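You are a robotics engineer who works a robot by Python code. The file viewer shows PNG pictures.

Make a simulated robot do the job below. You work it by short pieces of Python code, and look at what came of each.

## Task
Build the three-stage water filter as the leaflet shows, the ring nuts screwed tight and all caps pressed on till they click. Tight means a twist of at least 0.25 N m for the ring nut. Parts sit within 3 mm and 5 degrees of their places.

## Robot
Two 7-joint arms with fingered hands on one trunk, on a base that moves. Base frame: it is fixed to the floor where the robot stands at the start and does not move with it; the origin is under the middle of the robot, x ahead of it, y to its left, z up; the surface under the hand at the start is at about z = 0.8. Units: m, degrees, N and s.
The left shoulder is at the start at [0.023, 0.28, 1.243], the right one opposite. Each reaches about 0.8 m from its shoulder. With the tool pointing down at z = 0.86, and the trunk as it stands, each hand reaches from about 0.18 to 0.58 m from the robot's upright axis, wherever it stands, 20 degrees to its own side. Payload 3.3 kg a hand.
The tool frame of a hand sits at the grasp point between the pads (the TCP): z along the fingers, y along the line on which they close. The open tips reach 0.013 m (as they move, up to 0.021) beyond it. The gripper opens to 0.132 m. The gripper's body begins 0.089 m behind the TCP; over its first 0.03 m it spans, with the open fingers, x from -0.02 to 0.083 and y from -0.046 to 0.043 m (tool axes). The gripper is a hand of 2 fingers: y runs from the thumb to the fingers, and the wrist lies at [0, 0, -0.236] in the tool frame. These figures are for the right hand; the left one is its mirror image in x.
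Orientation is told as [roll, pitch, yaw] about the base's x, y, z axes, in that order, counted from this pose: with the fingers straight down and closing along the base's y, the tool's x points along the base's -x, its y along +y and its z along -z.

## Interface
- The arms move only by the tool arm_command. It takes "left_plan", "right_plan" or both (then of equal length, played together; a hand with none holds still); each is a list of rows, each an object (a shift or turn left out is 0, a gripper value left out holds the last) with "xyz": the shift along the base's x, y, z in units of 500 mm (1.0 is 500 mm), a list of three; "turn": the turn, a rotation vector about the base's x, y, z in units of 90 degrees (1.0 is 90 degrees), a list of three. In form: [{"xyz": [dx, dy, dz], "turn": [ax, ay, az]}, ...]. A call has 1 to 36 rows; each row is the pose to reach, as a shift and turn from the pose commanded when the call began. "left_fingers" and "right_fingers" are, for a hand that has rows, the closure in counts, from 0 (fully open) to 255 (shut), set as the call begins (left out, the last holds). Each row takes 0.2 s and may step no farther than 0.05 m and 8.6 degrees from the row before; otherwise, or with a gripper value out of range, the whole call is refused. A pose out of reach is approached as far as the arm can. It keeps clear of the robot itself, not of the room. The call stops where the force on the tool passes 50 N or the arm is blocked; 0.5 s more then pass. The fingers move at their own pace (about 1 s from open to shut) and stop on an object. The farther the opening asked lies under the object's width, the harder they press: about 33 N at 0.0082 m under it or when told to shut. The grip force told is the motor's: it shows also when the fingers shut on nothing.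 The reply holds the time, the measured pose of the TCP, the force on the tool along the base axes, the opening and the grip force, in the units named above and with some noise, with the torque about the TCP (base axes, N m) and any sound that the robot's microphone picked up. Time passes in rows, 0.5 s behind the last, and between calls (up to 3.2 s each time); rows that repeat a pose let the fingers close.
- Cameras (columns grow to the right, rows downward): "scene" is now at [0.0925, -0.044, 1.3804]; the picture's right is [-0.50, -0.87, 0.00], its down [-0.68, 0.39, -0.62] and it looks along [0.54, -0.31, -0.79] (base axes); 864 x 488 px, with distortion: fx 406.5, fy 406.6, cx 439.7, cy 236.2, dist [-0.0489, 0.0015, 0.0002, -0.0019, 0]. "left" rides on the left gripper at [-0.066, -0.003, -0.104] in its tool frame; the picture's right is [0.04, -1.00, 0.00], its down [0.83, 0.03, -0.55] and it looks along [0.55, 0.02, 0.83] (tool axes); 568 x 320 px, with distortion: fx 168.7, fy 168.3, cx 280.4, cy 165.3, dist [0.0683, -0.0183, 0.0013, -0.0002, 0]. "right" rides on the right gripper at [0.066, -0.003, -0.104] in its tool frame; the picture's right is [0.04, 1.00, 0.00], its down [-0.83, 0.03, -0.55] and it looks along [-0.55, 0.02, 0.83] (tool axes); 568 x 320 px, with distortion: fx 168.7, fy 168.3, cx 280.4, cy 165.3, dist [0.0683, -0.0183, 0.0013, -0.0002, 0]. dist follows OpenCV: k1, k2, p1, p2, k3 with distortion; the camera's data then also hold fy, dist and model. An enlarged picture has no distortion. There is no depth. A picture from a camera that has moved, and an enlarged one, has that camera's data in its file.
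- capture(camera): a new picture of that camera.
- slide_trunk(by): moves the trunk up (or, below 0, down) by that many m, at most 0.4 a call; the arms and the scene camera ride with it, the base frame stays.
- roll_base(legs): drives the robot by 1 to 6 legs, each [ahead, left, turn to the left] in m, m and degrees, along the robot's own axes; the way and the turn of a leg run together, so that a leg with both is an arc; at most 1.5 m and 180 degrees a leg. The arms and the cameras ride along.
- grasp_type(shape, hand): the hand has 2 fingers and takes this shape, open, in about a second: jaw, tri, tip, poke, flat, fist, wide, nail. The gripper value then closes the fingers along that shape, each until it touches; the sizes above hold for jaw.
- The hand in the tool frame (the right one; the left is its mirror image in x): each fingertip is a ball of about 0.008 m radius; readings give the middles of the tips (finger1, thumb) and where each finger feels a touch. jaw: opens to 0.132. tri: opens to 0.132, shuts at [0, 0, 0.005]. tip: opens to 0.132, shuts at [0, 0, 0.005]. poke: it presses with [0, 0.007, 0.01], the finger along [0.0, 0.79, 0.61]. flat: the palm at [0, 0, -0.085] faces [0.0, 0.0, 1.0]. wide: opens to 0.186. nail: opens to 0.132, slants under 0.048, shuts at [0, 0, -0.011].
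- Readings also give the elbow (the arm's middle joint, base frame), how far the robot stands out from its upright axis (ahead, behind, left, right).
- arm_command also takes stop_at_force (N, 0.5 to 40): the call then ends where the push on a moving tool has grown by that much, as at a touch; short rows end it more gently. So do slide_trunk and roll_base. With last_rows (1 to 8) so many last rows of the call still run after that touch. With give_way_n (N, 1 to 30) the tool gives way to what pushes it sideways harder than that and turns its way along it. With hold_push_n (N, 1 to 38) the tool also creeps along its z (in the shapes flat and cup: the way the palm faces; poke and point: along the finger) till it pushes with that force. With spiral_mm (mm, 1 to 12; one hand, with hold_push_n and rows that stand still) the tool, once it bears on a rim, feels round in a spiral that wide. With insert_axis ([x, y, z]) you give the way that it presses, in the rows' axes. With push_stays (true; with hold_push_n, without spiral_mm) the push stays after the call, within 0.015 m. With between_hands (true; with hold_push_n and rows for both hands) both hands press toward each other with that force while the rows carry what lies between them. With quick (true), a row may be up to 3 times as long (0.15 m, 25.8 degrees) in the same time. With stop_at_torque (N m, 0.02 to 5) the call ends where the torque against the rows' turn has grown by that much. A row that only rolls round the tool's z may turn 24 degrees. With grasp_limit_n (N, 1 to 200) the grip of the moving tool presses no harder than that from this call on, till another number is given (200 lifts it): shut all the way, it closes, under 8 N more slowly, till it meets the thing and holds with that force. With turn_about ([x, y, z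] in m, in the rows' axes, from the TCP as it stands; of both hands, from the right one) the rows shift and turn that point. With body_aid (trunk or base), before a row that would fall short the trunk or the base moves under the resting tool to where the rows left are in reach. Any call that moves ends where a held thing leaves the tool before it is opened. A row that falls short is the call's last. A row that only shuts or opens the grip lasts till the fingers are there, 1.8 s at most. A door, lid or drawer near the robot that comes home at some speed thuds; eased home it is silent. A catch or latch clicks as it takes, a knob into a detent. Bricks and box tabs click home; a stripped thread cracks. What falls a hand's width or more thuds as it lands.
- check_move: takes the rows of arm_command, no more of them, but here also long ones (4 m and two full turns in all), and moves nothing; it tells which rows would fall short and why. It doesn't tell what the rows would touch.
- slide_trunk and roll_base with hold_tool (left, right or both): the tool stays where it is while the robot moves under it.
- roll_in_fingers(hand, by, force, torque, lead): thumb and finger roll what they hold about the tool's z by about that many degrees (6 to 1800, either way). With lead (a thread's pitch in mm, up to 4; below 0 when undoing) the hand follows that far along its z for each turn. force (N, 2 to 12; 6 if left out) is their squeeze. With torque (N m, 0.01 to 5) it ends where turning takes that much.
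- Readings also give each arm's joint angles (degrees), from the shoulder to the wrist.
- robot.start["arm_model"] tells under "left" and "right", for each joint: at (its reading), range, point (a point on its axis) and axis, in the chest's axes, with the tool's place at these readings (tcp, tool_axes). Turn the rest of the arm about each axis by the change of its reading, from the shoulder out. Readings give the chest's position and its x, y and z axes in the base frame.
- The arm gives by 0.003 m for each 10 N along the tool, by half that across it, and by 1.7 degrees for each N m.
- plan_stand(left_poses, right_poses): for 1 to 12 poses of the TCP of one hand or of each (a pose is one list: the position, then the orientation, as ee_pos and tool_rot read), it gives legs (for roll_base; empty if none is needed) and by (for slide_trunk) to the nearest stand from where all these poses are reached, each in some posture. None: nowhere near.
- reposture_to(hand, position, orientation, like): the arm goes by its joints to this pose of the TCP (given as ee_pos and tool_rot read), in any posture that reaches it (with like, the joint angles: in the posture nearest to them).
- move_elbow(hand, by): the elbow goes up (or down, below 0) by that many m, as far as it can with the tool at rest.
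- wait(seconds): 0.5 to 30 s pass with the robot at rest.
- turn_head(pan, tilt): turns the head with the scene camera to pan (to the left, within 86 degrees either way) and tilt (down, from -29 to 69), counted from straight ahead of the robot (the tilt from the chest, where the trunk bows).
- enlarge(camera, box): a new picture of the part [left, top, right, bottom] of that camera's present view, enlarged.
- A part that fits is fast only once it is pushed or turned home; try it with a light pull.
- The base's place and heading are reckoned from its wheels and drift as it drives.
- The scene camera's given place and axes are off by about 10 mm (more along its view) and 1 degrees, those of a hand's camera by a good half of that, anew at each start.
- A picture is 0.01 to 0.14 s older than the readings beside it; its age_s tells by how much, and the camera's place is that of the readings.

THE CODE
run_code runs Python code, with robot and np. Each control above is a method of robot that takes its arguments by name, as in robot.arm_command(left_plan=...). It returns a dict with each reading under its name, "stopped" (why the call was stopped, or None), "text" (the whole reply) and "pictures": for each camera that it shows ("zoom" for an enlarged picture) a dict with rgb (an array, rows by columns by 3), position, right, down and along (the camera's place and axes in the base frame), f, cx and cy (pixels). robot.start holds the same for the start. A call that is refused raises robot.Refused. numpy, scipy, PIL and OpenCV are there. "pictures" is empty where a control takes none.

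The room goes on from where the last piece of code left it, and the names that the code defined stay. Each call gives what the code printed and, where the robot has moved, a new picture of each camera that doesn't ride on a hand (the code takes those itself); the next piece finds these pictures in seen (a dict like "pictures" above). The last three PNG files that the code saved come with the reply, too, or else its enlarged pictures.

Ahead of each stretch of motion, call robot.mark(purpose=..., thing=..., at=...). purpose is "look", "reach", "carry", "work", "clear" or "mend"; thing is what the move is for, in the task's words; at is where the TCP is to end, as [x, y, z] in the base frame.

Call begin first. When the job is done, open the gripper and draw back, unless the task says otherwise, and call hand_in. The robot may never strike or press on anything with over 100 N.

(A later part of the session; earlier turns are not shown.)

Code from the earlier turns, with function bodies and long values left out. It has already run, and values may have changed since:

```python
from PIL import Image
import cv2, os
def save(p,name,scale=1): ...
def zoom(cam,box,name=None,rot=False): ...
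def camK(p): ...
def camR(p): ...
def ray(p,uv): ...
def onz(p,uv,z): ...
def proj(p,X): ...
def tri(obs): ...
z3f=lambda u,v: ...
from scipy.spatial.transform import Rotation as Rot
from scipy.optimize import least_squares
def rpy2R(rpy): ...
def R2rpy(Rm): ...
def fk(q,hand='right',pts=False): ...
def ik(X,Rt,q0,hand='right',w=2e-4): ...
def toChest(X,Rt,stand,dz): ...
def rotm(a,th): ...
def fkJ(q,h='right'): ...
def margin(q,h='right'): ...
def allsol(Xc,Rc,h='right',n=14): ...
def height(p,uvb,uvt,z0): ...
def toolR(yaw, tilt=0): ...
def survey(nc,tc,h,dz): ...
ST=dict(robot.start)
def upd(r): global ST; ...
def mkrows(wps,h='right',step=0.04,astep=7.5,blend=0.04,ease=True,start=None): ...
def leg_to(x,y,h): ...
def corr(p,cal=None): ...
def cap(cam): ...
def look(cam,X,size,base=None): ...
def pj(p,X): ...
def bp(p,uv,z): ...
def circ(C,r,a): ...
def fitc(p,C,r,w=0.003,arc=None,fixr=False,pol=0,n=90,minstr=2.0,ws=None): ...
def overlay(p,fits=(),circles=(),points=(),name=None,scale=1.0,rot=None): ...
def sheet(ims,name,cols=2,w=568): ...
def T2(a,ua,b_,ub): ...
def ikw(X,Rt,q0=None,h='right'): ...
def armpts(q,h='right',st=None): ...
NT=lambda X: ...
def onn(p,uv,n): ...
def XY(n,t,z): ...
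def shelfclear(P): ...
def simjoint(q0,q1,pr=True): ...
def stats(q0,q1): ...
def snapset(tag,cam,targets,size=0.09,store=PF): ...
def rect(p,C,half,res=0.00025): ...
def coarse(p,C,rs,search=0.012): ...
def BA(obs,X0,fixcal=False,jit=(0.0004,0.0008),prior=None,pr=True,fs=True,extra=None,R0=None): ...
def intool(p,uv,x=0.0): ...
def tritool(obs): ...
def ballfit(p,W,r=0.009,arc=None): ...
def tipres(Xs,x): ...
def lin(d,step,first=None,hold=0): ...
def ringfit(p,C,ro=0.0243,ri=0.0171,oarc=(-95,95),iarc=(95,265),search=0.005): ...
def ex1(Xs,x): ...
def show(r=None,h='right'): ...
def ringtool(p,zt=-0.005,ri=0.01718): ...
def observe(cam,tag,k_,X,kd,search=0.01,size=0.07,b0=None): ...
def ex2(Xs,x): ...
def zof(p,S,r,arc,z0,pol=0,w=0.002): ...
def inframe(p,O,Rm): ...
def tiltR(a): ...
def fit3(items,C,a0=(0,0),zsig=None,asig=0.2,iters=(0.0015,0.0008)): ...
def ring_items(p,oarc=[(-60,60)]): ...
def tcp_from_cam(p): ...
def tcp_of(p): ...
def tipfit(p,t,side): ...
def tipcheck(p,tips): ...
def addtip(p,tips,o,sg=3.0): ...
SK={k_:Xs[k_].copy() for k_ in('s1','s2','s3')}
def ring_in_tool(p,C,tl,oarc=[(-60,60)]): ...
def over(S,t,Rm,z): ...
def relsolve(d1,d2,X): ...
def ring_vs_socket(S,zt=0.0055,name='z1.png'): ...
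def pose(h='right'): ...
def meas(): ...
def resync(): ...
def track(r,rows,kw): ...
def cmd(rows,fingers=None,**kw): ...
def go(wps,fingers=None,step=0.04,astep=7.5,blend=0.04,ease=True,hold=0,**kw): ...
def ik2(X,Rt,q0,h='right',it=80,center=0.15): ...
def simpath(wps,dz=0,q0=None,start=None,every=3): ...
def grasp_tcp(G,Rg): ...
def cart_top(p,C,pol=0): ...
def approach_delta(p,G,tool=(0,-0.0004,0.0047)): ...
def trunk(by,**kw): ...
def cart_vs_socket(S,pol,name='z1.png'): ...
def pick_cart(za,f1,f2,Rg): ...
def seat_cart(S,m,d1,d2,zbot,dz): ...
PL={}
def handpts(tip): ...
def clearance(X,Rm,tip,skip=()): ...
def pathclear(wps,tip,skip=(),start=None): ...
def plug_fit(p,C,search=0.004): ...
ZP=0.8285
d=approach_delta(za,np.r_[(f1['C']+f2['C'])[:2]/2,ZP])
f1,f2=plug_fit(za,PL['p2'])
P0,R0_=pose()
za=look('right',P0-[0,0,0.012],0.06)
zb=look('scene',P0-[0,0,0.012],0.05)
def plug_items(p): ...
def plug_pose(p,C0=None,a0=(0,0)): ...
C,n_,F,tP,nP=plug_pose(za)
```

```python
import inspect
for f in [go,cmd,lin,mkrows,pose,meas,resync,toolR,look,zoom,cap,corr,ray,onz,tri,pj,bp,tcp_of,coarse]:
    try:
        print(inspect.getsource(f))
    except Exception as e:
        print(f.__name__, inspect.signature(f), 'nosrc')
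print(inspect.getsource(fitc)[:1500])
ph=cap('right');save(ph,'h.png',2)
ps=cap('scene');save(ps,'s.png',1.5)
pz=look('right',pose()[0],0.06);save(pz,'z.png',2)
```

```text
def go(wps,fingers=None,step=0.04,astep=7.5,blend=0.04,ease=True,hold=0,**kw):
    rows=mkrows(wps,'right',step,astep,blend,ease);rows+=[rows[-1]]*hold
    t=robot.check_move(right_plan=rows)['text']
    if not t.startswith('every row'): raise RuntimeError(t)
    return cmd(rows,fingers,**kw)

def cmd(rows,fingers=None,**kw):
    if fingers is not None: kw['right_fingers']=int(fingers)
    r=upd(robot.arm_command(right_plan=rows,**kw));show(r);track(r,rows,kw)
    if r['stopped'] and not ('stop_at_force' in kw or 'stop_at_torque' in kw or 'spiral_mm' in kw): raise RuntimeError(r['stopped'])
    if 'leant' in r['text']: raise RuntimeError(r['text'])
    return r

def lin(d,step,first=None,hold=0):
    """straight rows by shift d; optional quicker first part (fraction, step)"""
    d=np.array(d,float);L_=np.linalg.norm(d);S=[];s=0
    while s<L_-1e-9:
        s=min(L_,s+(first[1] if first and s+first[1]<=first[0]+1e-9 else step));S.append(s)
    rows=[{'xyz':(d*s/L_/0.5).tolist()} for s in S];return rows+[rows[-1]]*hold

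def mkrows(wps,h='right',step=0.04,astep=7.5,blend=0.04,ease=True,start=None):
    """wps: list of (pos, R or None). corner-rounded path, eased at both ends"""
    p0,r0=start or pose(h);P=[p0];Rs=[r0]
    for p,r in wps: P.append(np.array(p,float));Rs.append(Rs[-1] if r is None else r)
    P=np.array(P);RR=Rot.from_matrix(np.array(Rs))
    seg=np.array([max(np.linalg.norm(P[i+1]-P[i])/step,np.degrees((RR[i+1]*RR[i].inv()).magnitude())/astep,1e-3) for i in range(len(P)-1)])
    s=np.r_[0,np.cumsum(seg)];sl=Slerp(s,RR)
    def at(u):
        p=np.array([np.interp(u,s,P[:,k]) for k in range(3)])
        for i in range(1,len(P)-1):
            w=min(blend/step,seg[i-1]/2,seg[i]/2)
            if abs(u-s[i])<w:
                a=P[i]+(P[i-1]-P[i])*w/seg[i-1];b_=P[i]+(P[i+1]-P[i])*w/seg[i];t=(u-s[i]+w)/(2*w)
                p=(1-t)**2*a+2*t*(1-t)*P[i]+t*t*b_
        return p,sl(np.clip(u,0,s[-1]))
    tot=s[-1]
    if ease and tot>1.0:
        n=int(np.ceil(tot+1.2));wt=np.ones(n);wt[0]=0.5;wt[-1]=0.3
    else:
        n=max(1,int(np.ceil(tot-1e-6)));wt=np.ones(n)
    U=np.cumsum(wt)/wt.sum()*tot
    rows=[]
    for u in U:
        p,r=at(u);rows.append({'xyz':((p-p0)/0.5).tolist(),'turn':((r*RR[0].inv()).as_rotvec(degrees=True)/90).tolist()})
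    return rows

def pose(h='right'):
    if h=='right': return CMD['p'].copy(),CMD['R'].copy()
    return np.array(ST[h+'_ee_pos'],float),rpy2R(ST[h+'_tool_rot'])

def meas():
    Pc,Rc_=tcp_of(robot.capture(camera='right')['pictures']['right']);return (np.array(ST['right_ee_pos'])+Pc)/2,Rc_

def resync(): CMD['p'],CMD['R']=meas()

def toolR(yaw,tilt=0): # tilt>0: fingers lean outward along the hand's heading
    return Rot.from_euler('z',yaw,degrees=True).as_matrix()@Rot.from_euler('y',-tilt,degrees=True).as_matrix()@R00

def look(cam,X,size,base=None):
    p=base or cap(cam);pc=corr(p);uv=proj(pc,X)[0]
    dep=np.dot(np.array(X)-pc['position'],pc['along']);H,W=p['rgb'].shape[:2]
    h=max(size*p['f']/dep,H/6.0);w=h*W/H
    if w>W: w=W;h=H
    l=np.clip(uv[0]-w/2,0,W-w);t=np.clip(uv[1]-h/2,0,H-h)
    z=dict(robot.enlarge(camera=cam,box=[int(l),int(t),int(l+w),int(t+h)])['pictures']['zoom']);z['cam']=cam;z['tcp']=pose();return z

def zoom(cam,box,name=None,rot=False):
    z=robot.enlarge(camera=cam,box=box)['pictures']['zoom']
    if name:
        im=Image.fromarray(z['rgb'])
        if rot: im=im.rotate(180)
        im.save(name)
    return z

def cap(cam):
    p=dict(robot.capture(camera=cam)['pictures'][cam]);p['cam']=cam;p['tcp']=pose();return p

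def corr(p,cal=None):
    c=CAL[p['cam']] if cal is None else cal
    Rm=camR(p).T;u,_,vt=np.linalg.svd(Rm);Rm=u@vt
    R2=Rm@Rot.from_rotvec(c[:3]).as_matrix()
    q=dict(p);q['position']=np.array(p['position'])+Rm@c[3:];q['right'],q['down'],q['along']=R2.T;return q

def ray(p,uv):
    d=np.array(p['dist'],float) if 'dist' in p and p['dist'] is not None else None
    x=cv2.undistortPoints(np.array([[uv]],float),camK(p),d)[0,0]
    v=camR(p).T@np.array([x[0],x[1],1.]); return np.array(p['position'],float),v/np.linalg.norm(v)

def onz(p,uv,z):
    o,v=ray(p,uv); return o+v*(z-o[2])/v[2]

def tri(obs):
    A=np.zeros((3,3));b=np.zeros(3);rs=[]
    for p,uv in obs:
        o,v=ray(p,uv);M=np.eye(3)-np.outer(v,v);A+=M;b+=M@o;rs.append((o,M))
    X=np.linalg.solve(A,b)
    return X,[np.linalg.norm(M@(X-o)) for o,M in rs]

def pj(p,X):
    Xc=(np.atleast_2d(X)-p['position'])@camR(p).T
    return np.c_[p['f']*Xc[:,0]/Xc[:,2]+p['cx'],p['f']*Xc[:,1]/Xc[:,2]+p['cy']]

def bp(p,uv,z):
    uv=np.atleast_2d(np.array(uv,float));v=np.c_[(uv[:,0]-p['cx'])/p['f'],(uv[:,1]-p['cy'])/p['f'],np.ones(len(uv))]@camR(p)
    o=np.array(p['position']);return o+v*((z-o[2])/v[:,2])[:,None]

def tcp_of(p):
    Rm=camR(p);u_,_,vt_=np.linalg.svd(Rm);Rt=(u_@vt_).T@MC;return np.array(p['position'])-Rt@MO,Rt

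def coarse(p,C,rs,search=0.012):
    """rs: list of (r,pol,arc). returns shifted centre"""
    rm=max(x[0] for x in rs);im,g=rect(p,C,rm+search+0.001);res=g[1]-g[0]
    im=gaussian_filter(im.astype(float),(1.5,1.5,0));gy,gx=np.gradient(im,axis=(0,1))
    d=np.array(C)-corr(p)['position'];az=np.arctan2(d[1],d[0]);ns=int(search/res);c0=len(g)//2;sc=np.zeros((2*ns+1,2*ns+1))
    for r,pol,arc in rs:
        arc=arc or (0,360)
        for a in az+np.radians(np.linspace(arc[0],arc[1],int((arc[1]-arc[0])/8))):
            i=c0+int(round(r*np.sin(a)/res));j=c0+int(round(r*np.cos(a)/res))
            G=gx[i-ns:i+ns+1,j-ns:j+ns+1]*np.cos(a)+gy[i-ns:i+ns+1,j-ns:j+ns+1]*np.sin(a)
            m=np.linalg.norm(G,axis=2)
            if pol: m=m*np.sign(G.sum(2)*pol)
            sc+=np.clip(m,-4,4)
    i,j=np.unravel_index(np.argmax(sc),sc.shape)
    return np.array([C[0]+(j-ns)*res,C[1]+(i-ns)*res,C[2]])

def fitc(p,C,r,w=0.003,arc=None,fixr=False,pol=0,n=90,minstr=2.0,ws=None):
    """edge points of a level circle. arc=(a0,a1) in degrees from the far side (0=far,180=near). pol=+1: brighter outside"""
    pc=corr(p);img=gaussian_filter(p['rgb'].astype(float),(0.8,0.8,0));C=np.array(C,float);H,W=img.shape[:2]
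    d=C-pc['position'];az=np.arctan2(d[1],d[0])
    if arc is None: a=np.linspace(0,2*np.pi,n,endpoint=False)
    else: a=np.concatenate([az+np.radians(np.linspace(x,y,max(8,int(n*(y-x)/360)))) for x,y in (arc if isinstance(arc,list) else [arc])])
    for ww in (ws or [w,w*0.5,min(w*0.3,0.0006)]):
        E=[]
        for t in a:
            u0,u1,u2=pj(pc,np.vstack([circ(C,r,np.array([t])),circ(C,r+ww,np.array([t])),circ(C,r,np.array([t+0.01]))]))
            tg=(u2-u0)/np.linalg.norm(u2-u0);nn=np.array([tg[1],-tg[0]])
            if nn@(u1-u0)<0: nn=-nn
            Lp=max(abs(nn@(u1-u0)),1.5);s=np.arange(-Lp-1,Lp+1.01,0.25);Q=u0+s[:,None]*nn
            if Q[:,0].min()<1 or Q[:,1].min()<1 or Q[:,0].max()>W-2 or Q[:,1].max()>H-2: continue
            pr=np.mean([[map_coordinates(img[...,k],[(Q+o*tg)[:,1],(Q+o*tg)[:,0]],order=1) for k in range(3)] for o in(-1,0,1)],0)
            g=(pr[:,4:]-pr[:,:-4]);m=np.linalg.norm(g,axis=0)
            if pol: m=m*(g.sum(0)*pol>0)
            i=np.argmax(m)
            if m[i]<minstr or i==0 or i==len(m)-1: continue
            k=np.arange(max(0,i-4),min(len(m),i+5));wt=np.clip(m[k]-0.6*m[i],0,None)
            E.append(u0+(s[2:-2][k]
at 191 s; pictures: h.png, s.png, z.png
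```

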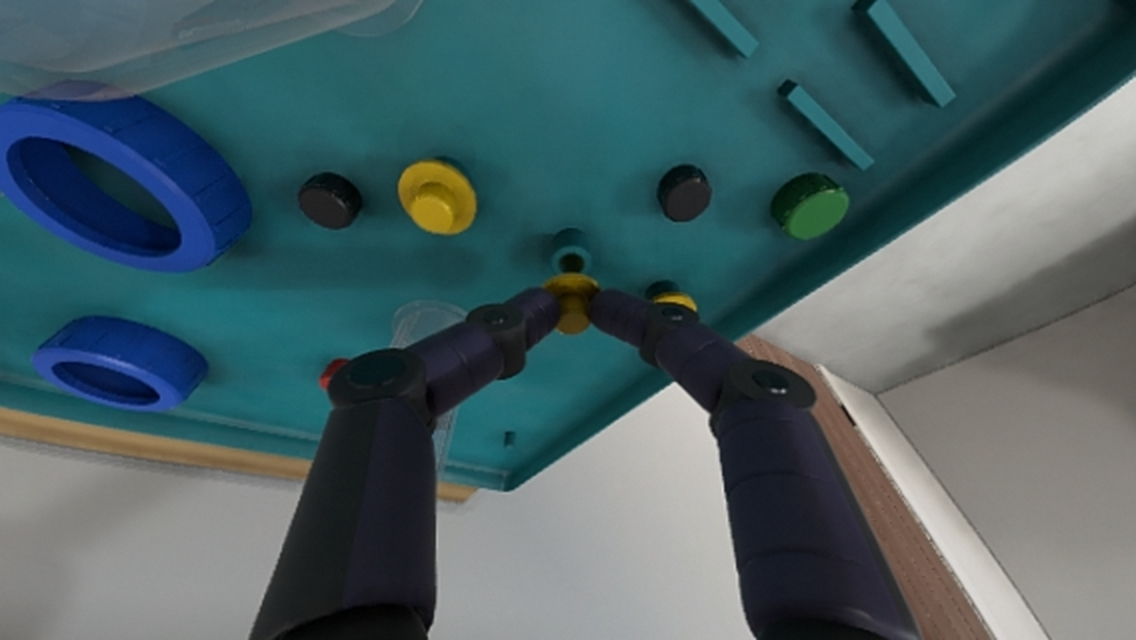

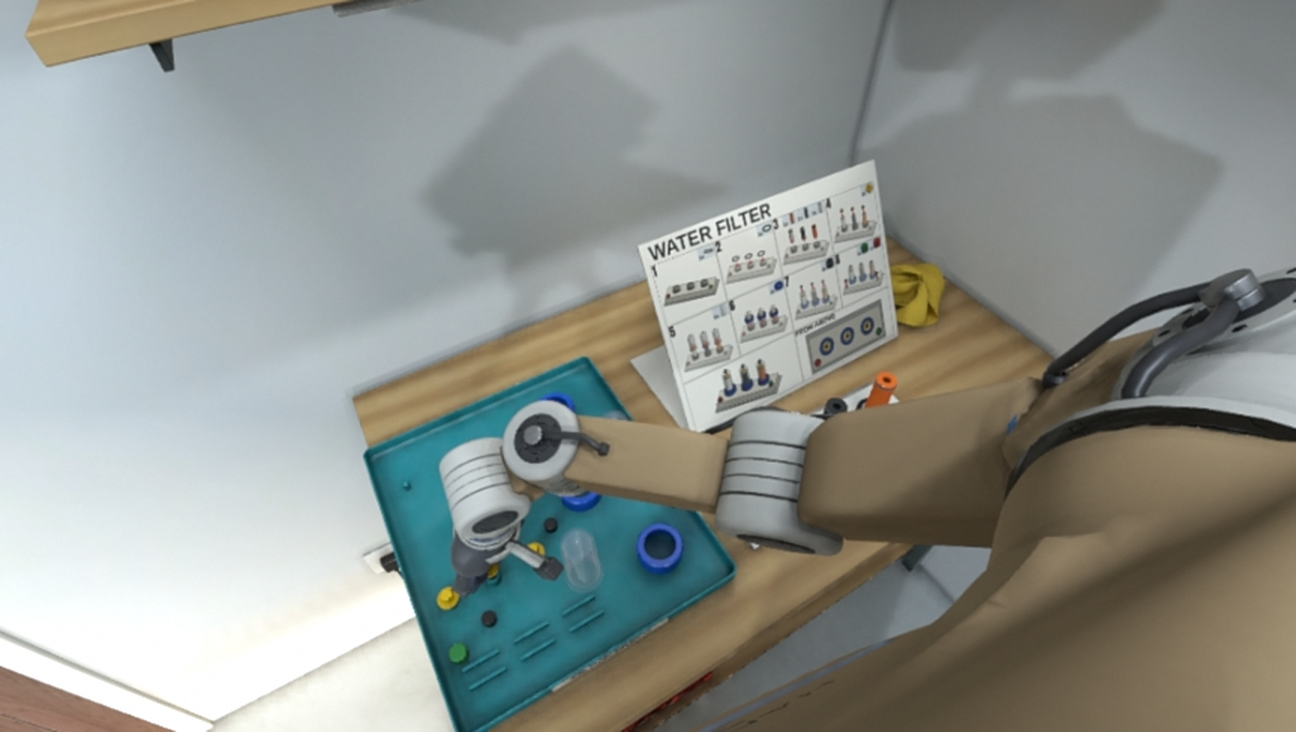

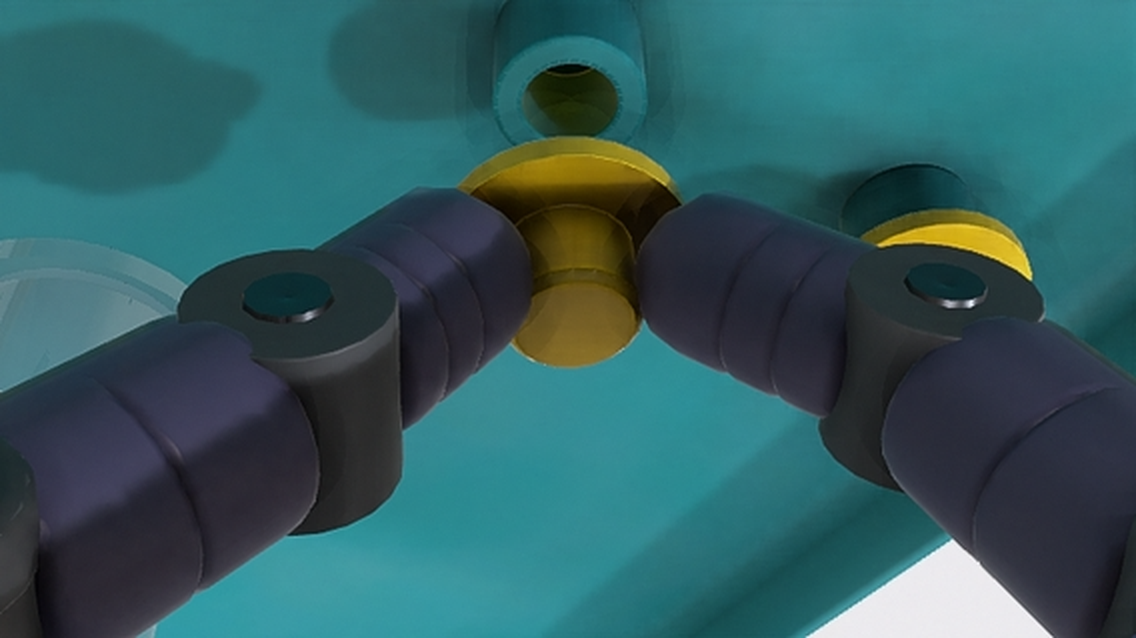

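```python
p3z=look('right',PL['p3']+[0,0,0.003],0.02);save(p3z,'a.png',2)
p2z=look('right',pose()[0]+[0,0,-0.003],0.02);save(p2z,'b.png',2)
print(p3z['f'],p2z['f'],corr(p3z)['position'],tcp_of(ph))
p2s=look('scene',pose()[0]+[0,0,-0.01],0.05);save(p2s,'c.png',1.3)
```

```text
1005.0 1013.9 [ 0.5158 -0.0218  0.939 ] (array([0.595 , 0.0016, 0.8554]), array([[-0.9501, -0.2061,  0.234 ],
       [-0.199 ,  0.9785,  0.0539],
       [-0.2401,  0.0046, -0.9707]]))
at 191 s; pictures: a.png, b.png, c.png
```

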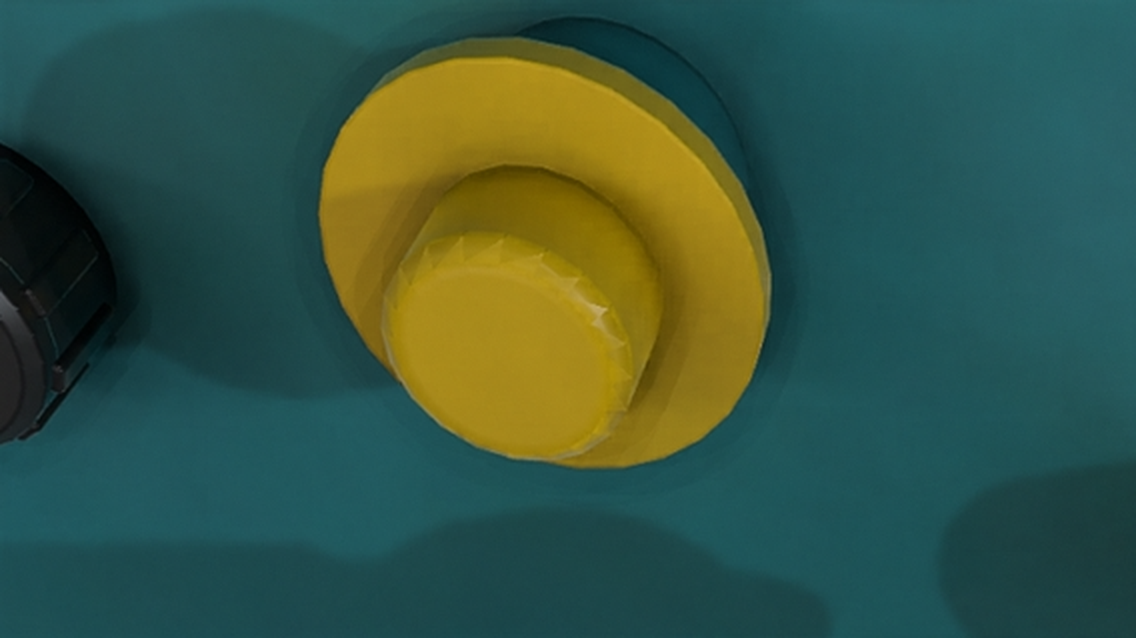

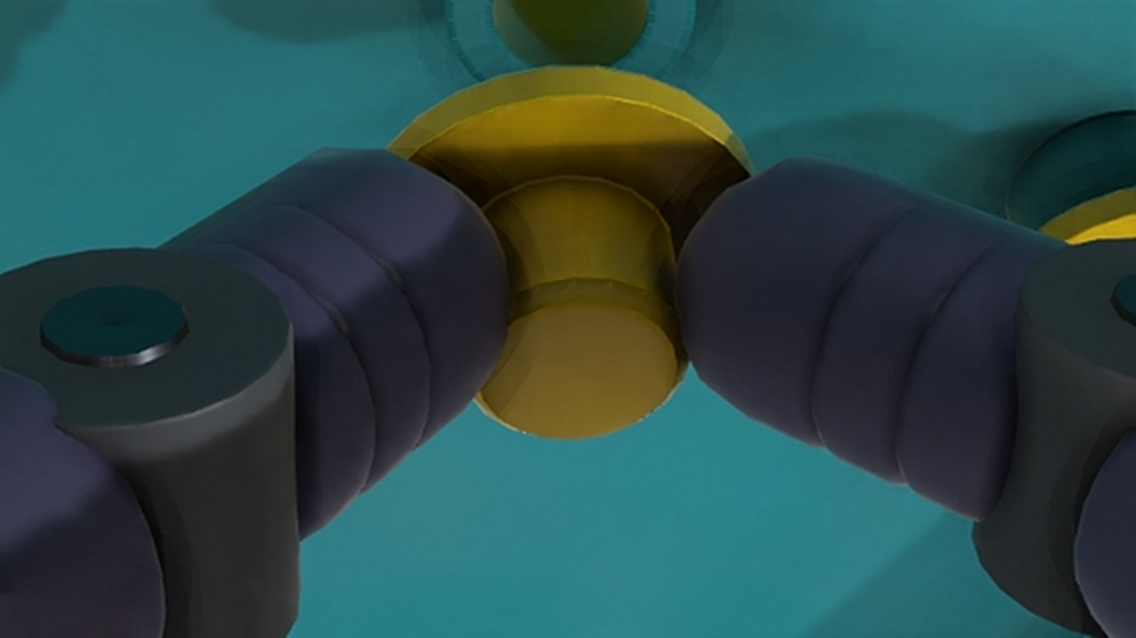

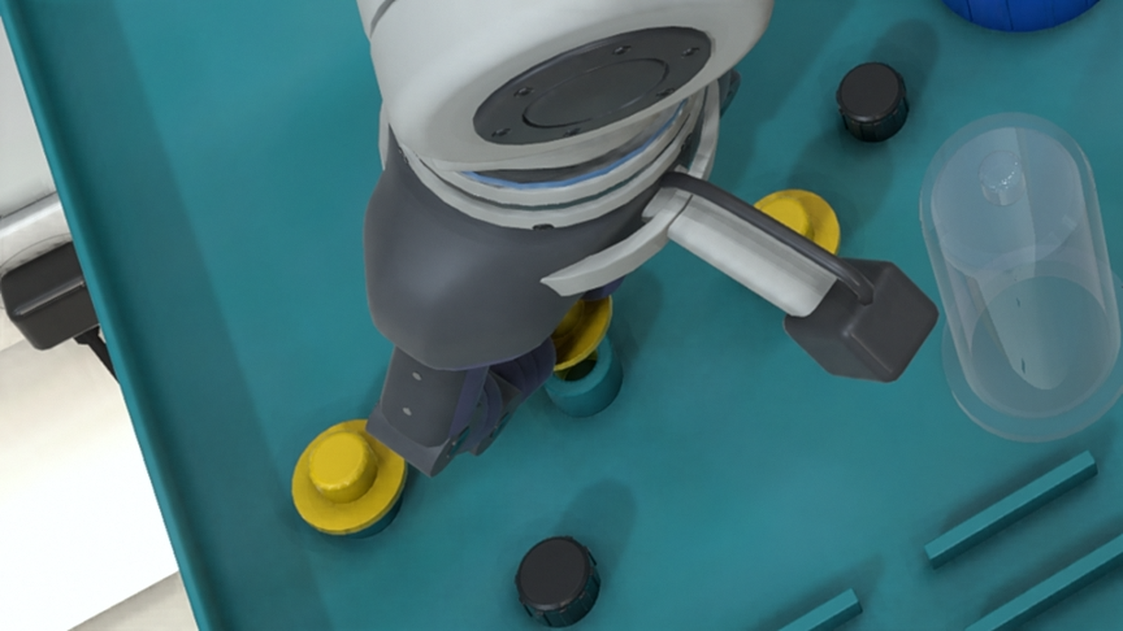

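```python
def cdist(p,uv,C,Rm,r,dz):
    pc=corr(p);q=dict(pc);q['position']=Rm.T@(pc['position']-C)
    for k_ in('right','down','along'): q[k_]=Rm.T@pc[k_]
    return np.linalg.norm(bp(q,uv,dz)[:,:2],axis=1)-r
H=lambda L:(np.array(L,float)+0.5)/2-0.5
A=dict(ft=H([(320,200),(345,127),(385,85),(470,57),(560,68),(650,115),(720,190),(760,270),(765,340),(735,410),(660,460),(600,468),(345,315)]),
 fl=H([(420,57),(490,38),(560,45),(640,82),(700,140)]),
 kf=H([(450,190),(510,165),(570,178),(625,218),(658,270)]),
 kc=H([(420,247),(480,231),(540,245),(600,290),(628,335)]),
 kt=H([(392,330),(420,280),(475,265),(540,282),(590,325),(612,380),(600,430),(540,457),(470,440),(420,400)]))
def res(x):
    C=np.r_[x[:2],0.8218];I=np.eye(3)
    return np.r_[cdist(p3z,A['ft'],C,I,x[2],0),cdist(p3z,A['fl'],C,I,x[2],x[3]),cdist(p3z,A['kf'],C,I,x[4],0),cdist(p3z,A['kc'],C,I,x[4],x[5]),cdist(p3z,A['kt'],C,I,x[6],x[7])]*1e3
s=least_squares(res,[0.583,-0.048,0.013,-0.003,0.0065,0.009,0.0058,0.01],x_scale=1e-3);print(s.x,np.std(s.fun));M=s.x
B=dict(ft=H([(410,160),(450,127),(510,103),(570,95),(640,104),(700,132),(740,168)]),
 fl=H([(400,137),(450,97),(510,74),(570,66),(640,76),(700,104),(740,148)]),
 kf=H([(487,208),(520,185),(570,175),(620,185),(660,215)]),
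 kc=H([(520,290),(575,278),(620,283),(665,305)]),
 kt=H([(515,320),(575,303),(630,311),(670,340),(678,375),(645,418),(580,437),(515,425),(482,390)]))
def res2(x):
    C=x[:3];I=tiltR(x[3:5])
    return np.r_[cdist(p2z,B['ft'],C,I,M[2],0),cdist(p2z,B['fl'],C,I,M[2],M[3]),cdist(p2z,B['kf'],C,I,M[4],0),cdist(p2z,B['kc'],C,I,M[4],M[5]),cdist(p2z,B['kt'],C,I,M[6],M[7])]*1e3
s2=least_squares(res2,[0.598,0.002,0.845,0,0],x_scale=[1e-3]*3+[0.03]*2);print(s2.x[:3],np.degrees(s2.x[3:]),s2.fun.round(2))
Pc,Rc_=tcp_of(p2z);print(Pc,Rc_.T@(s2.x[:3]-Pc),tiltR(s2.x[3:5])[:,2])
```

```text
[ 0.5821 -0.05    0.013  -0.0025  0.0069  0.0083  0.006   0.0102] 0.09527855691874025
[0.5997 0.0027 0.844 ] [-3.6939  1.2091] [-0.23  0.11  0.23  0.21  0.04 -0.23 -0.26 -0.04  0.22  0.3   0.33  0.17  0.01 -0.23 -0.37 -0.07  0.01 -0.1  -0.09 -0.39 -0.5  -0.54 -0.36  0.29  0.27  0.17
  0.15  0.2   0.12 -0.19 -0.29 -0.21]
[0.595  0.0016 0.8554] [-0.002  -0.      0.0123] [0.0211 0.0644 0.9977]
at 191 s; pictures: none, as the robot has not moved
```

```python
def resj(x):
    M_=x[:8];C=x[8:11];I=tiltR(x[11:13])
    return np.r_[res(M_),np.r_[cdist(p2z,B['ft'],C,I,M_[2],0),cdist(p2z,B['fl'],C,I,M_[2],M_[3]),cdist(p2z,B['kf'],C,I,M_[4],0),cdist(p2z,B['kc'],C,I,M_[4],M_[5]),cdist(p2z,B['kt'],C,I,M_[6],M_[7])]*1e3]
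for a0 in(-0.4,0,0.4):
    sj=least_squares(resj,np.r_[M,0.598,0.002,0.845,0,a0],x_scale=[1e-3]*11+[0.03]*2);print(sj.x[:11].round(4),np.degrees(sj.x[11:]),np.std(sj.fun))
def drawplug(p,C,I,M_,name):
    pc=corr(p);im=cv2.resize(p['rgb'],None,fx=2,fy=2,interpolation=cv2.INTER_CUBIC).copy()
    for r,dz in[(M_[2],0),(M_[2],M_[3]),(M_[4],0),(M_[4],M_[5]),(M_[6],M_[7])]:
        X=circ(np.array([0,0,dz]),r,np.linspace(0,2*np.pi,60))@I.T+C
        for u in pj(pc,X): cv2.circle(im,(int(u[0]*2+.5),int(u[1]*2+.5)),1,(255,0,0),-1)
    Image.fromarray(im).save(name)
drawplug(p2z,sj.x[8:11],tiltR(sj.x[11:]),sj.x[:8],'a.png')
drawplug(p3z,np.r_[sj.x[:2],0.8218],np.eye(3),sj.x[:8],'b.png')
print({k:v for k,v in p2z.items() if k not in('rgb','tcp')})
```

```text
[ 0.5821 -0.05    0.013  -0.0028  0.0069  0.0088  0.006   0.0101  0.6001  0.0028  0.8437] [-3.2152  0.1161] 0.1402493893755906
[ 0.5821 -0.05    0.013  -0.0028  0.0069  0.0088  0.006   0.0101  0.6001  0.0028  0.8437] [-3.2153  0.1161] 0.14024938936252146
[ 0.5821 -0.05    0.013  -0.0028  0.0069  0.0088  0.006   0.0101  0.6001  0.0028  0.8437] [-3.2153  0.1161] 0.14024938935954806
{'position': array([ 0.5083, -0.0198,  0.9404]), 'right': array([-0.244 ,  0.9698, -0.0053]), 'down': array([0.654 , 0.1686, 0.7375]), 'along': array([ 0.7161,  0.1764, -0.6753]), 'f': 1013.9, 'cx': 253.7, 'cy': 206.4, 'age_s': 0.038, 'cam': 'right'}
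at 191 s; pictures: a.png, b.png
```

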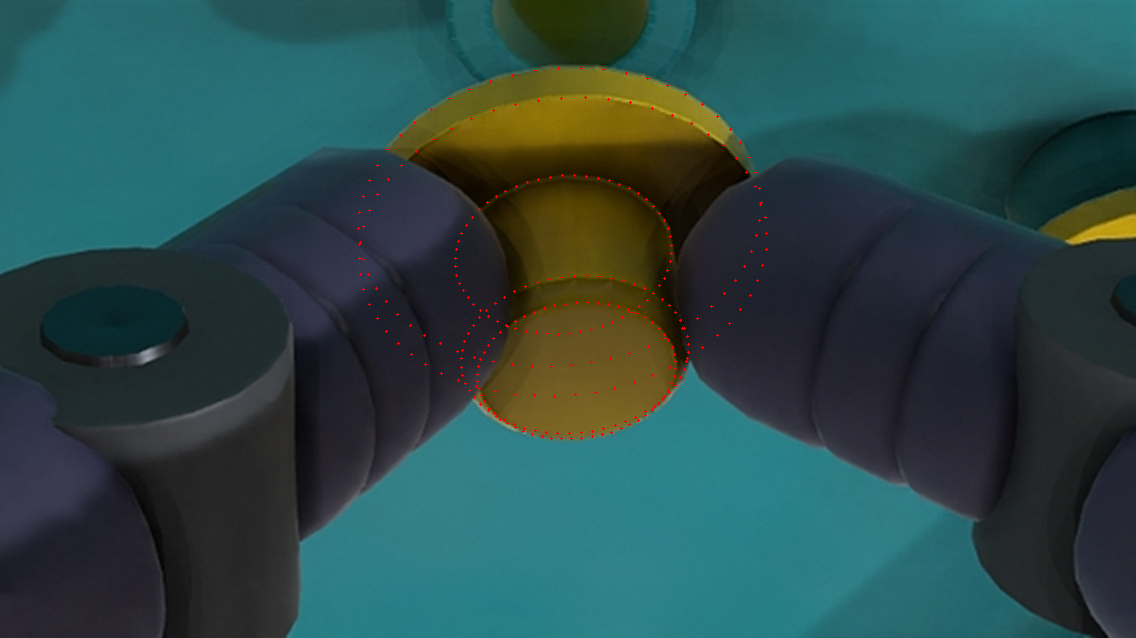

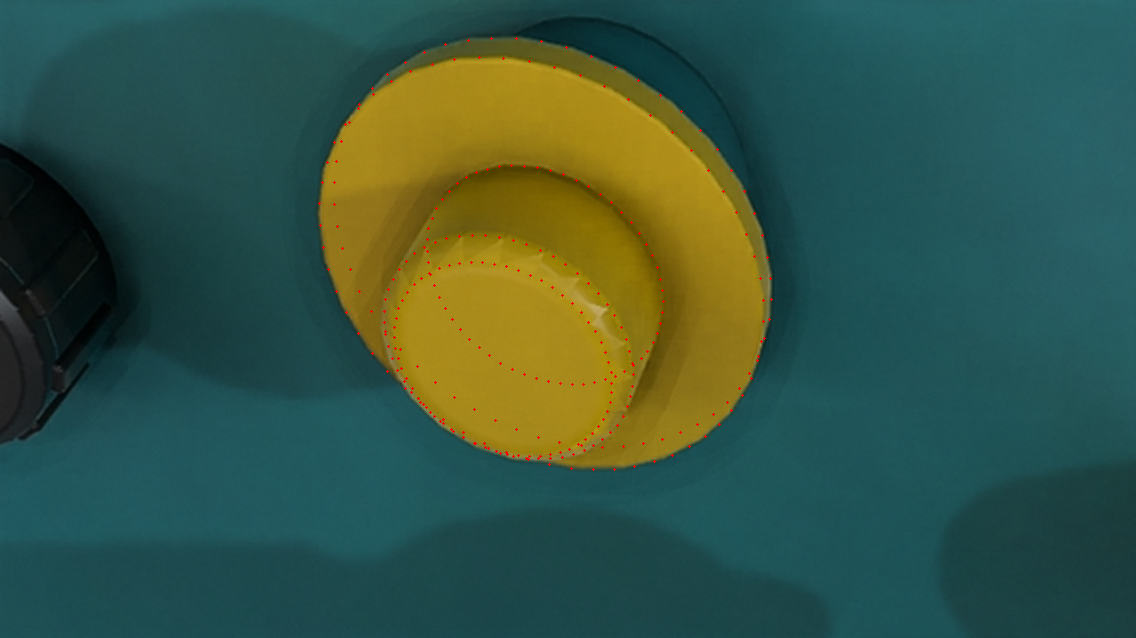

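```python
def plug_items(p): return [(p,0.013,0,(128,232),0),(p,0.013,-0.0028,(130,230),0),(p,0.0069,0,(128,232),0),(p,0.006,0.0101,(100,260),0),(p,0.0069,0.0088,(-50,50),0)]
def held_fit(p,items,Ct,nt,zsig=0.002,asig=0.1,iters=(0.0008,0.0006)):
    Pc,Rc_=tcp_of(p);C0=Pc+Rc_@Ct;n0=Rc_@nt;a0=(-np.arcsin(n0[1]),np.arctan2(n0[0],n0[2]))
    C,tl,F,rms=fit3(items(p),C0,a0=a0,zsig=zsig,asig=asig*10,iters=iters)
    n_=tiltR(np.radians(tl))[:,2];print('held',C,'tilt',tl.round(1),'rms',round(rms,3),[int(f['n']) for f in F],'tool',Rc_.T@(C-Pc));return C,n_,F,Rc_.T@(C-Pc),Rc_.T@n_
Pc,Rc_=tcp_of(p2z);Ct=Rc_.T@(sj.x[8:11]-Pc);nt=Rc_.T@tiltR(sj.x[11:])[:,2]
C,n_,F,Ct,nt=held_fit(p2z,plug_items,Ct,nt)
overlay(p2z,F,name='a.png',scale=2)
def upright(Rm,nt):
    n=Rm@nt;ax=np.cross(n,[0,0,1.]);s_=np.linalg.norm(ax)
    return Rot.from_rotvec(ax/s_*np.arcsin(s_)).as_matrix()@Rm
ZT=0.9281
for yaw in(-20,-40):
    Rg=upright(toolR(yaw,14),nt);Xh=np.r_[SK['s3'][:2],ZT+0.026]-Rg@Ct
    p0,r0=pose()
    wps=[(p0+[0,0,0.085],None),(np.array([0.50,-0.2,0.995]),toolR((12+yaw)/2,14)),(Xh+[0.01,0.02,0.025],Rg),(Xh,Rg)]
    print(yaw,Xh);simpath(wps);print(pathclear(wps,0.015,skip=('p2','p1','p3')))
```

```text
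held [0.5989 0.0025 0.8452] tilt [-2.9 -0.5] rms 0.108 [24, 25, 23, 33, 25] tool [-0.0015 -0.      0.0109]
-20 [ 0.3569 -0.4984  0.9643]
0 [0.596 0.002 0.876] [ 34   0 -41  59 -45 -64 -30] 0.0 m 23 shelf 0.314
3 [ 0.575 -0.043  0.954] [ 16  -7 -15  90 -22 -94 -70] 0.0 m 16 shelf 0.267
6 [ 0.525 -0.146  0.981] [   9    4  -18  109   25 -104 -107] 0.0 m 12 shelf 0.255
9 [ 0.476 -0.251  0.994] [   4    6    3  116   26 -108 -121] 0.0 m 7 shelf 0.258
12 [ 0.425 -0.357  0.992] [   7    3   31  112   23 -110 -140] 0.0 m 5 shelf 0.271
15 [ 0.374 -0.463  0.99 ] [  17    9   56   98   10 -108 -147] 0.0 m 7 shelf 0.285
17 [ 0.357 -0.498  0.964] [  20   12   62   87    8 -102 -150] 0.0 m 13 shelf 0.307
(0.0207, 's3')
-40 [ 0.3574 -0.497   0.9643]
0 [0.596 0.002 0.876] [ 34   0 -41  59 -45 -64 -30] 0.0 m 23 shelf 0.314
3 [ 0.575 -0.043  0.954] [ 16  -7 -16  90 -22 -94 -68] 0.0 m 16 shelf 0.267
6 [ 0.526 -0.146  0.981] [   9    6  -20  109   23 -103  -95] 0.0 m 12 shelf 0.257
9 [ 0.476 -0.25   0.994] [   3    8    0  117   24 -107 -103] 0.0 m 8 shelf 0.258
12 [ 0.425 -0.356  0.992] [   4    6   24  114   25 -107 -119] 0.0 m 8 shelf 0.271
15 [ 0.375 -0.462  0.99 ] [  13    9   49  102   16 -105 -126] 0.0 m 10 shelf 0.285
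17 [ 0.357 -0.497  0.964] [  16   11   56   92   14  -99 -131] 0.0 m 16 shelf 0.307
(0.0207, 's3')
at 191 s; pictures: a.png
```

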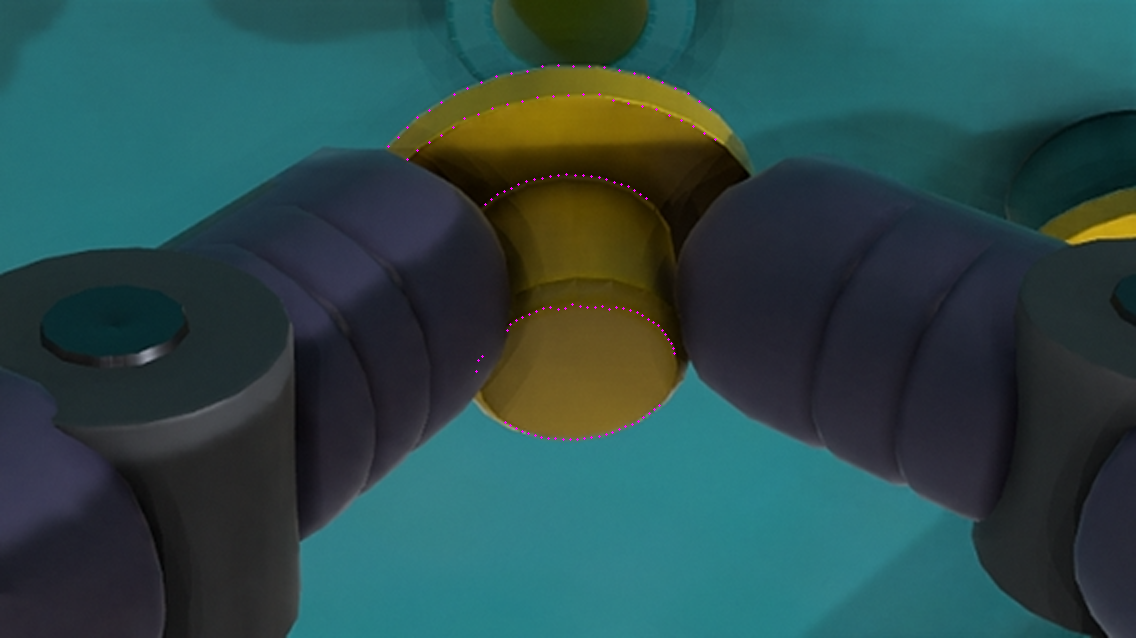

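```python
Ct=Ct*0.5+0.5*np.array([-0.0023,0,0.0127])
Rg=upright(toolR(-38,14),nt);Xh=np.r_[SK['s3'][:2],ZT+0.022]-Rg@Ct
p0,r0=pose()
wps=[(p0+[0,0,0.085],None),(np.array([0.50,-0.2,0.985]),toolR(-16,17)),(Xh+[0.01,0.02,0.025],Rg),(Xh,Rg)]
robot.mark(purpose='carry',thing='yellow plug to the orange cartridge',at=(Xh-[0,0,0.019]).tolist())
go(wps)
za=look('right',np.r_[SK['s3'][:2],ZT+0.012],0.035);save(za,'a.png',2)
zb=look('scene',np.r_[SK['s3'][:2],ZT+0.01],0.03);save(zb,'b.png',1.3)
```

```text
t 196.7 STOP:stopped in row 18 (right hand): the held thing left the tool; the commanded pose is now the measured one | ee_pos=[0.3566, -0.4978, 0.9618] tool_rot=[3.5, -13.9, -38.7] wrist_force=[-1.1, -0.3, -0.8] wrist_torque=[-0.01, 0.0, 0.0] finger_gap=0.0 finger_force=2.9 fingertips=[[-0.0001, 0.0076, 0.0048], [0.0, -0.0082, 0.0033]] joint angles=[58.4, 87.8, -93.8, 90.2, -40.6, -5.1, 28.7]
   extra {'heard': 'thud'}
Traceback (most recent call last):
  File "code108", line 6, in <module>
    go(wps)
    ~~^^^^^
  File "code76", line 26, in go
    return cmd(rows,fingers,**kw)
  File "code76", line 19, in cmd
    if r['stopped'] and not ('stop_at_force' in kw or 'stop_at_torque' in kw or 'spiral_mm' in kw): raise RuntimeError(r['stopped'])
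                                                                                                    ^^^^^^^^^^^^^^^^^^^^^^^^^^^^^^^^
RuntimeError: stopped in row 18 (right hand): the held thing left the tool; the commanded pose is now the measured one
at 198 s; pictures: scene
```

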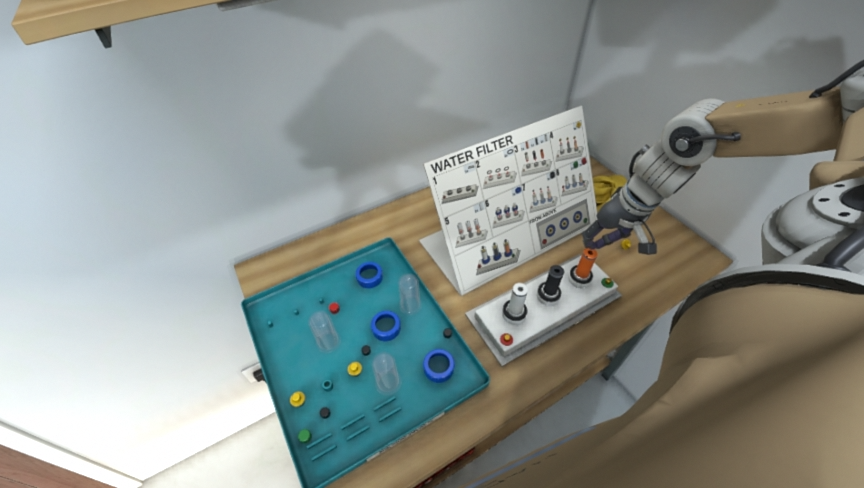

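```python
print(ST['text'][:1500])
ps=cap('scene');Xp=onz(corr(ps),(626,244),0.806);print(Xp,NT(Xp))
zb=look('scene',Xp,0.03);save(zb,'b.png',1.3)
ph=cap('right');save(ph,'h.png',2)
za=look('right',Xp,0.03);save(za,'a.png',2)
```

```text
time: 196.7
left_ee_pos: [0.4836, 0.4484, 1.2418]
left_tool_rot: [0.0, 0.1, -10.8]
left_wrist_force: [-0.4, -0.1, -0.6]
left_wrist_torque: [0.0, 0.01, 0.0]
left_finger_gap: 0.1318
left_finger_force: 0.0
left_shape: jaw
left_fingertips: [[-0.0003, 0.0735, 0.0043], [0.0005, -0.0758, 0.0052]]
left_joint angles: [151.6, 60.2, -121.0, 141.9, -83.5, 36.2, -104.4]
left_elbow: [0.3941, 0.6405, 1.5373]
right_ee_pos: [0.3566, -0.4978, 0.9618]
right_tool_rot: [3.5, -13.9, -38.7]
right_wrist_force: [-1.1, -0.3, -0.8]
right_wrist_torque: [-0.01, 0.0, 0.0]
right_finger_gap: 0.0
right_finger_force: 2.9
right_shape: jaw
right_fingertips: [[-0.0001, 0.0076, 0.0048], [0.0, -0.0082, 0.0033]]
right_joint angles: [58.4, 87.8, -93.8, 90.2, -40.6, -5.1, 28.7]
right_elbow: [0.1282, -0.4186, 1.377]
right joints allow a turn about the tool's z of: [140.0, -200.0]
trunk travel left (down, up): [-0.68, 0.081]
robot x, y, heading: [0.1819, 0.1521, -10.8]
stands out: [0.33, 0.309, 0.587, 0.653]
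chest position: [0.1869, 0.1486, 1.3976]
chest axes: [[0.9823, -0.1871, -0.0029], [0.1871, 0.9823, 0.0008], [0.0027, -0.0013, 1.0]]
head pan, tilt: [-37.9, 47.9]
heard: thud
stops so far: 1
stopped in row 18 (right hand): the held thing left the tool; the commanded pose is now the measured one
[ 0.3303 -0.6958  0.806 ] [[ 0.5256 -0.563   0.806 ]]
at 198 s; pictures: b.png, h.png, a.png
```

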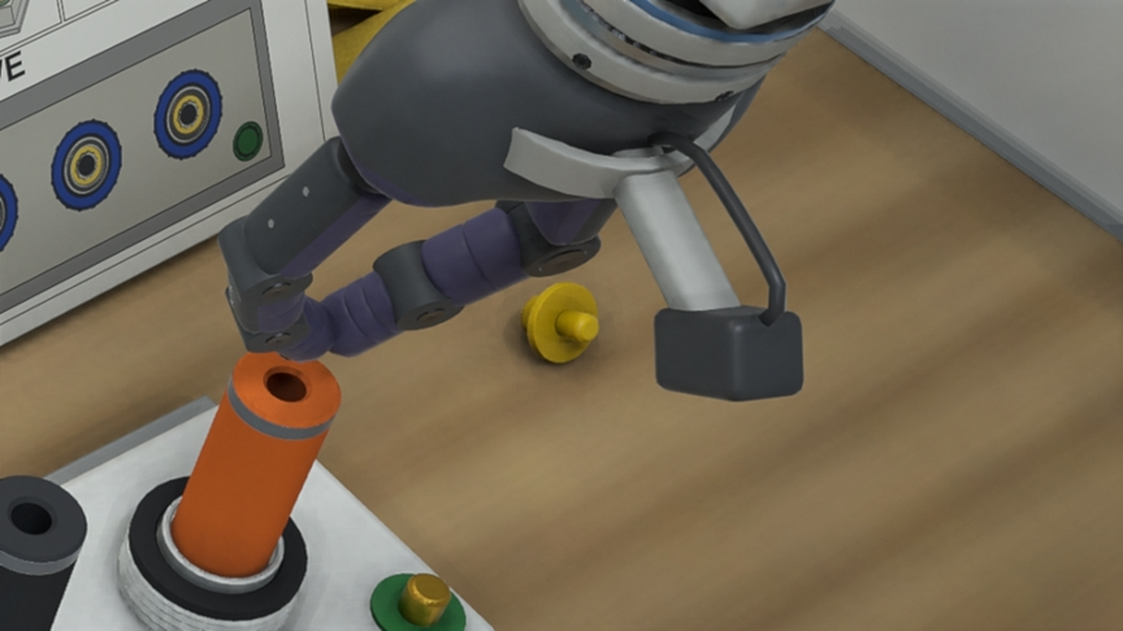

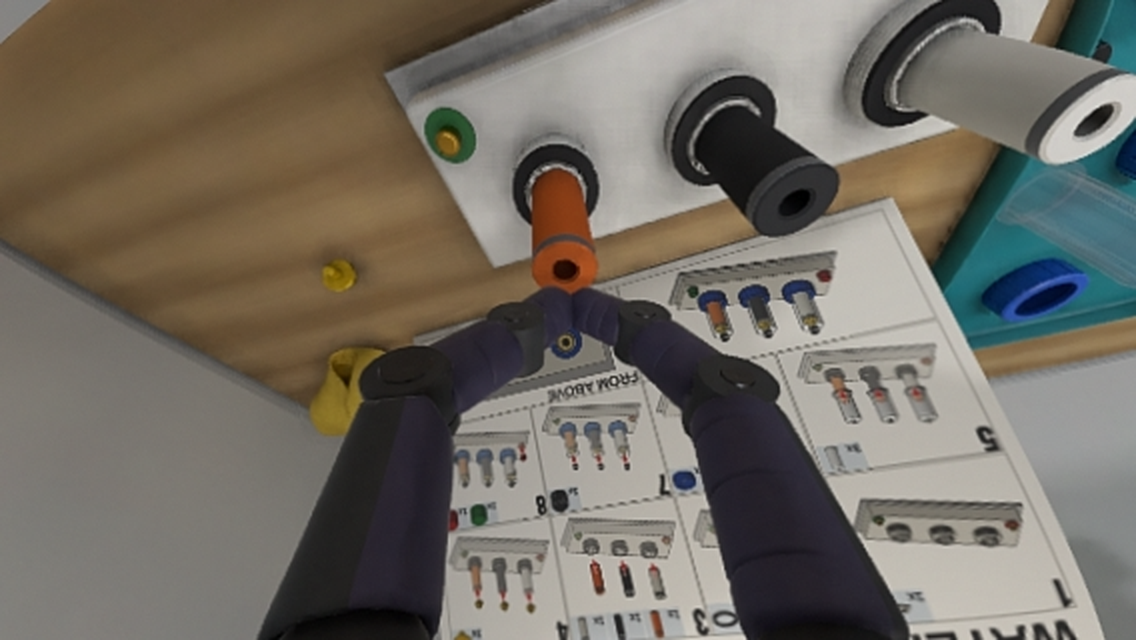

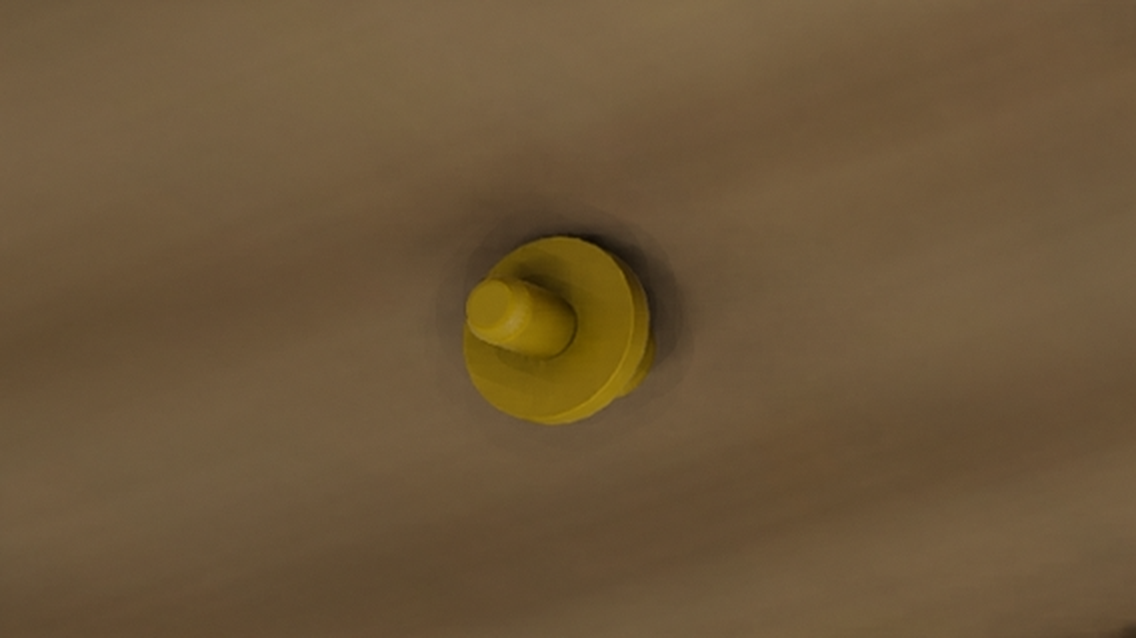

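```python
S13=lambda u:(np.array(u,float)+0.5)/1.3-0.5
Xf,e1=tri([(corr(za),H((548,328))),(corr(zb),S13((563,322)))]);Xt,e2=tri([(corr(za),H((488,303))),(corr(zb),S13((590,331)))])
ax=(Xt-Xf);print(Xf,Xt,e1,e2,np.linalg.norm(ax),ax/np.linalg.norm(ax),np.degrees(np.arctan2(ax[1],ax[0])),np.degrees(np.arcsin(ax[2]/np.linalg.norm(ax))),NT(Xf))
def crop(p,c,h,name,k=6):
    im=p['rgb'][int(c[1]-h):int(c[1]+h),int(c[0]-h):int(c[0]+h)];im=cv2.resize(im,None,fx=k,fy=k,interpolation=cv2.INTER_CUBIC);Image.fromarray(im).save(name);return im
crop(za,(280,165),65,'a.png');crop(zb,(432,248),50,'b.png',8)
pl=cap('left');zl=zoom('left',[60,120,260,233]);save(zl,'c.png',2)
print(robot.start['arm_model']['right'])
```

```text
[ 0.3305 -0.7046  0.7978] [ 0.3213 -0.6961  0.8081] [np.float64(0.0006072322645618401), np.float64(0.0006072322645618171)] [np.float64(0.0007561386202365998), np.float64(0.0007561386202366179)] 0.016240371281886757 [-0.567   0.5249  0.6348] 137.20905735705347 39.40320641203694 [[ 0.5285 -0.5713  0.7978]]
{'at': [-40.18, 146.45, 72.02, 114.78, -83.32, 40.61, 77.13], 'range': [[-66.0, 170.0], [-23.0, 147.0], [-147.0, 147.0], [2.0, 144.0], [-84.0, 84.0], [-115.0, 115.0], [-172.0, 172.0]], 'point': [[0.0161, -0.2127, 0.0012], [0.0161, -0.2787, 0.0012], [0.0628, -0.3269, 0.0571], [0.1883, -0.417, 0.1931], [0.2677, -0.2334, 0.1955], [0.3137, -0.2437, 0.1426], [0.3147, -0.2438, 0.0876]], 'axis': [[0.0, -1.0, 0.0012], [-0.7661, 0.0008, 0.6428], [0.5357, -0.552, 0.6391], [-0.619, 0.2582, 0.7418], [0.7271, -0.1688, 0.6655], [0.2231, 0.9748, 0.0036], [0.0197, -0.0009, -0.9998]], 'slides': [False, False, False, False, False, False, False], 'tcp': [0.3183, -0.2439, -0.0937], 'tool_axes': [[-0.9998, 0.0004, -0.0197], [0.0004, 1.0, -0.0009], [0.0197, -0.0009, -0.9998]]}
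at 198 s; pictures: a.png, b.png, c.png
```

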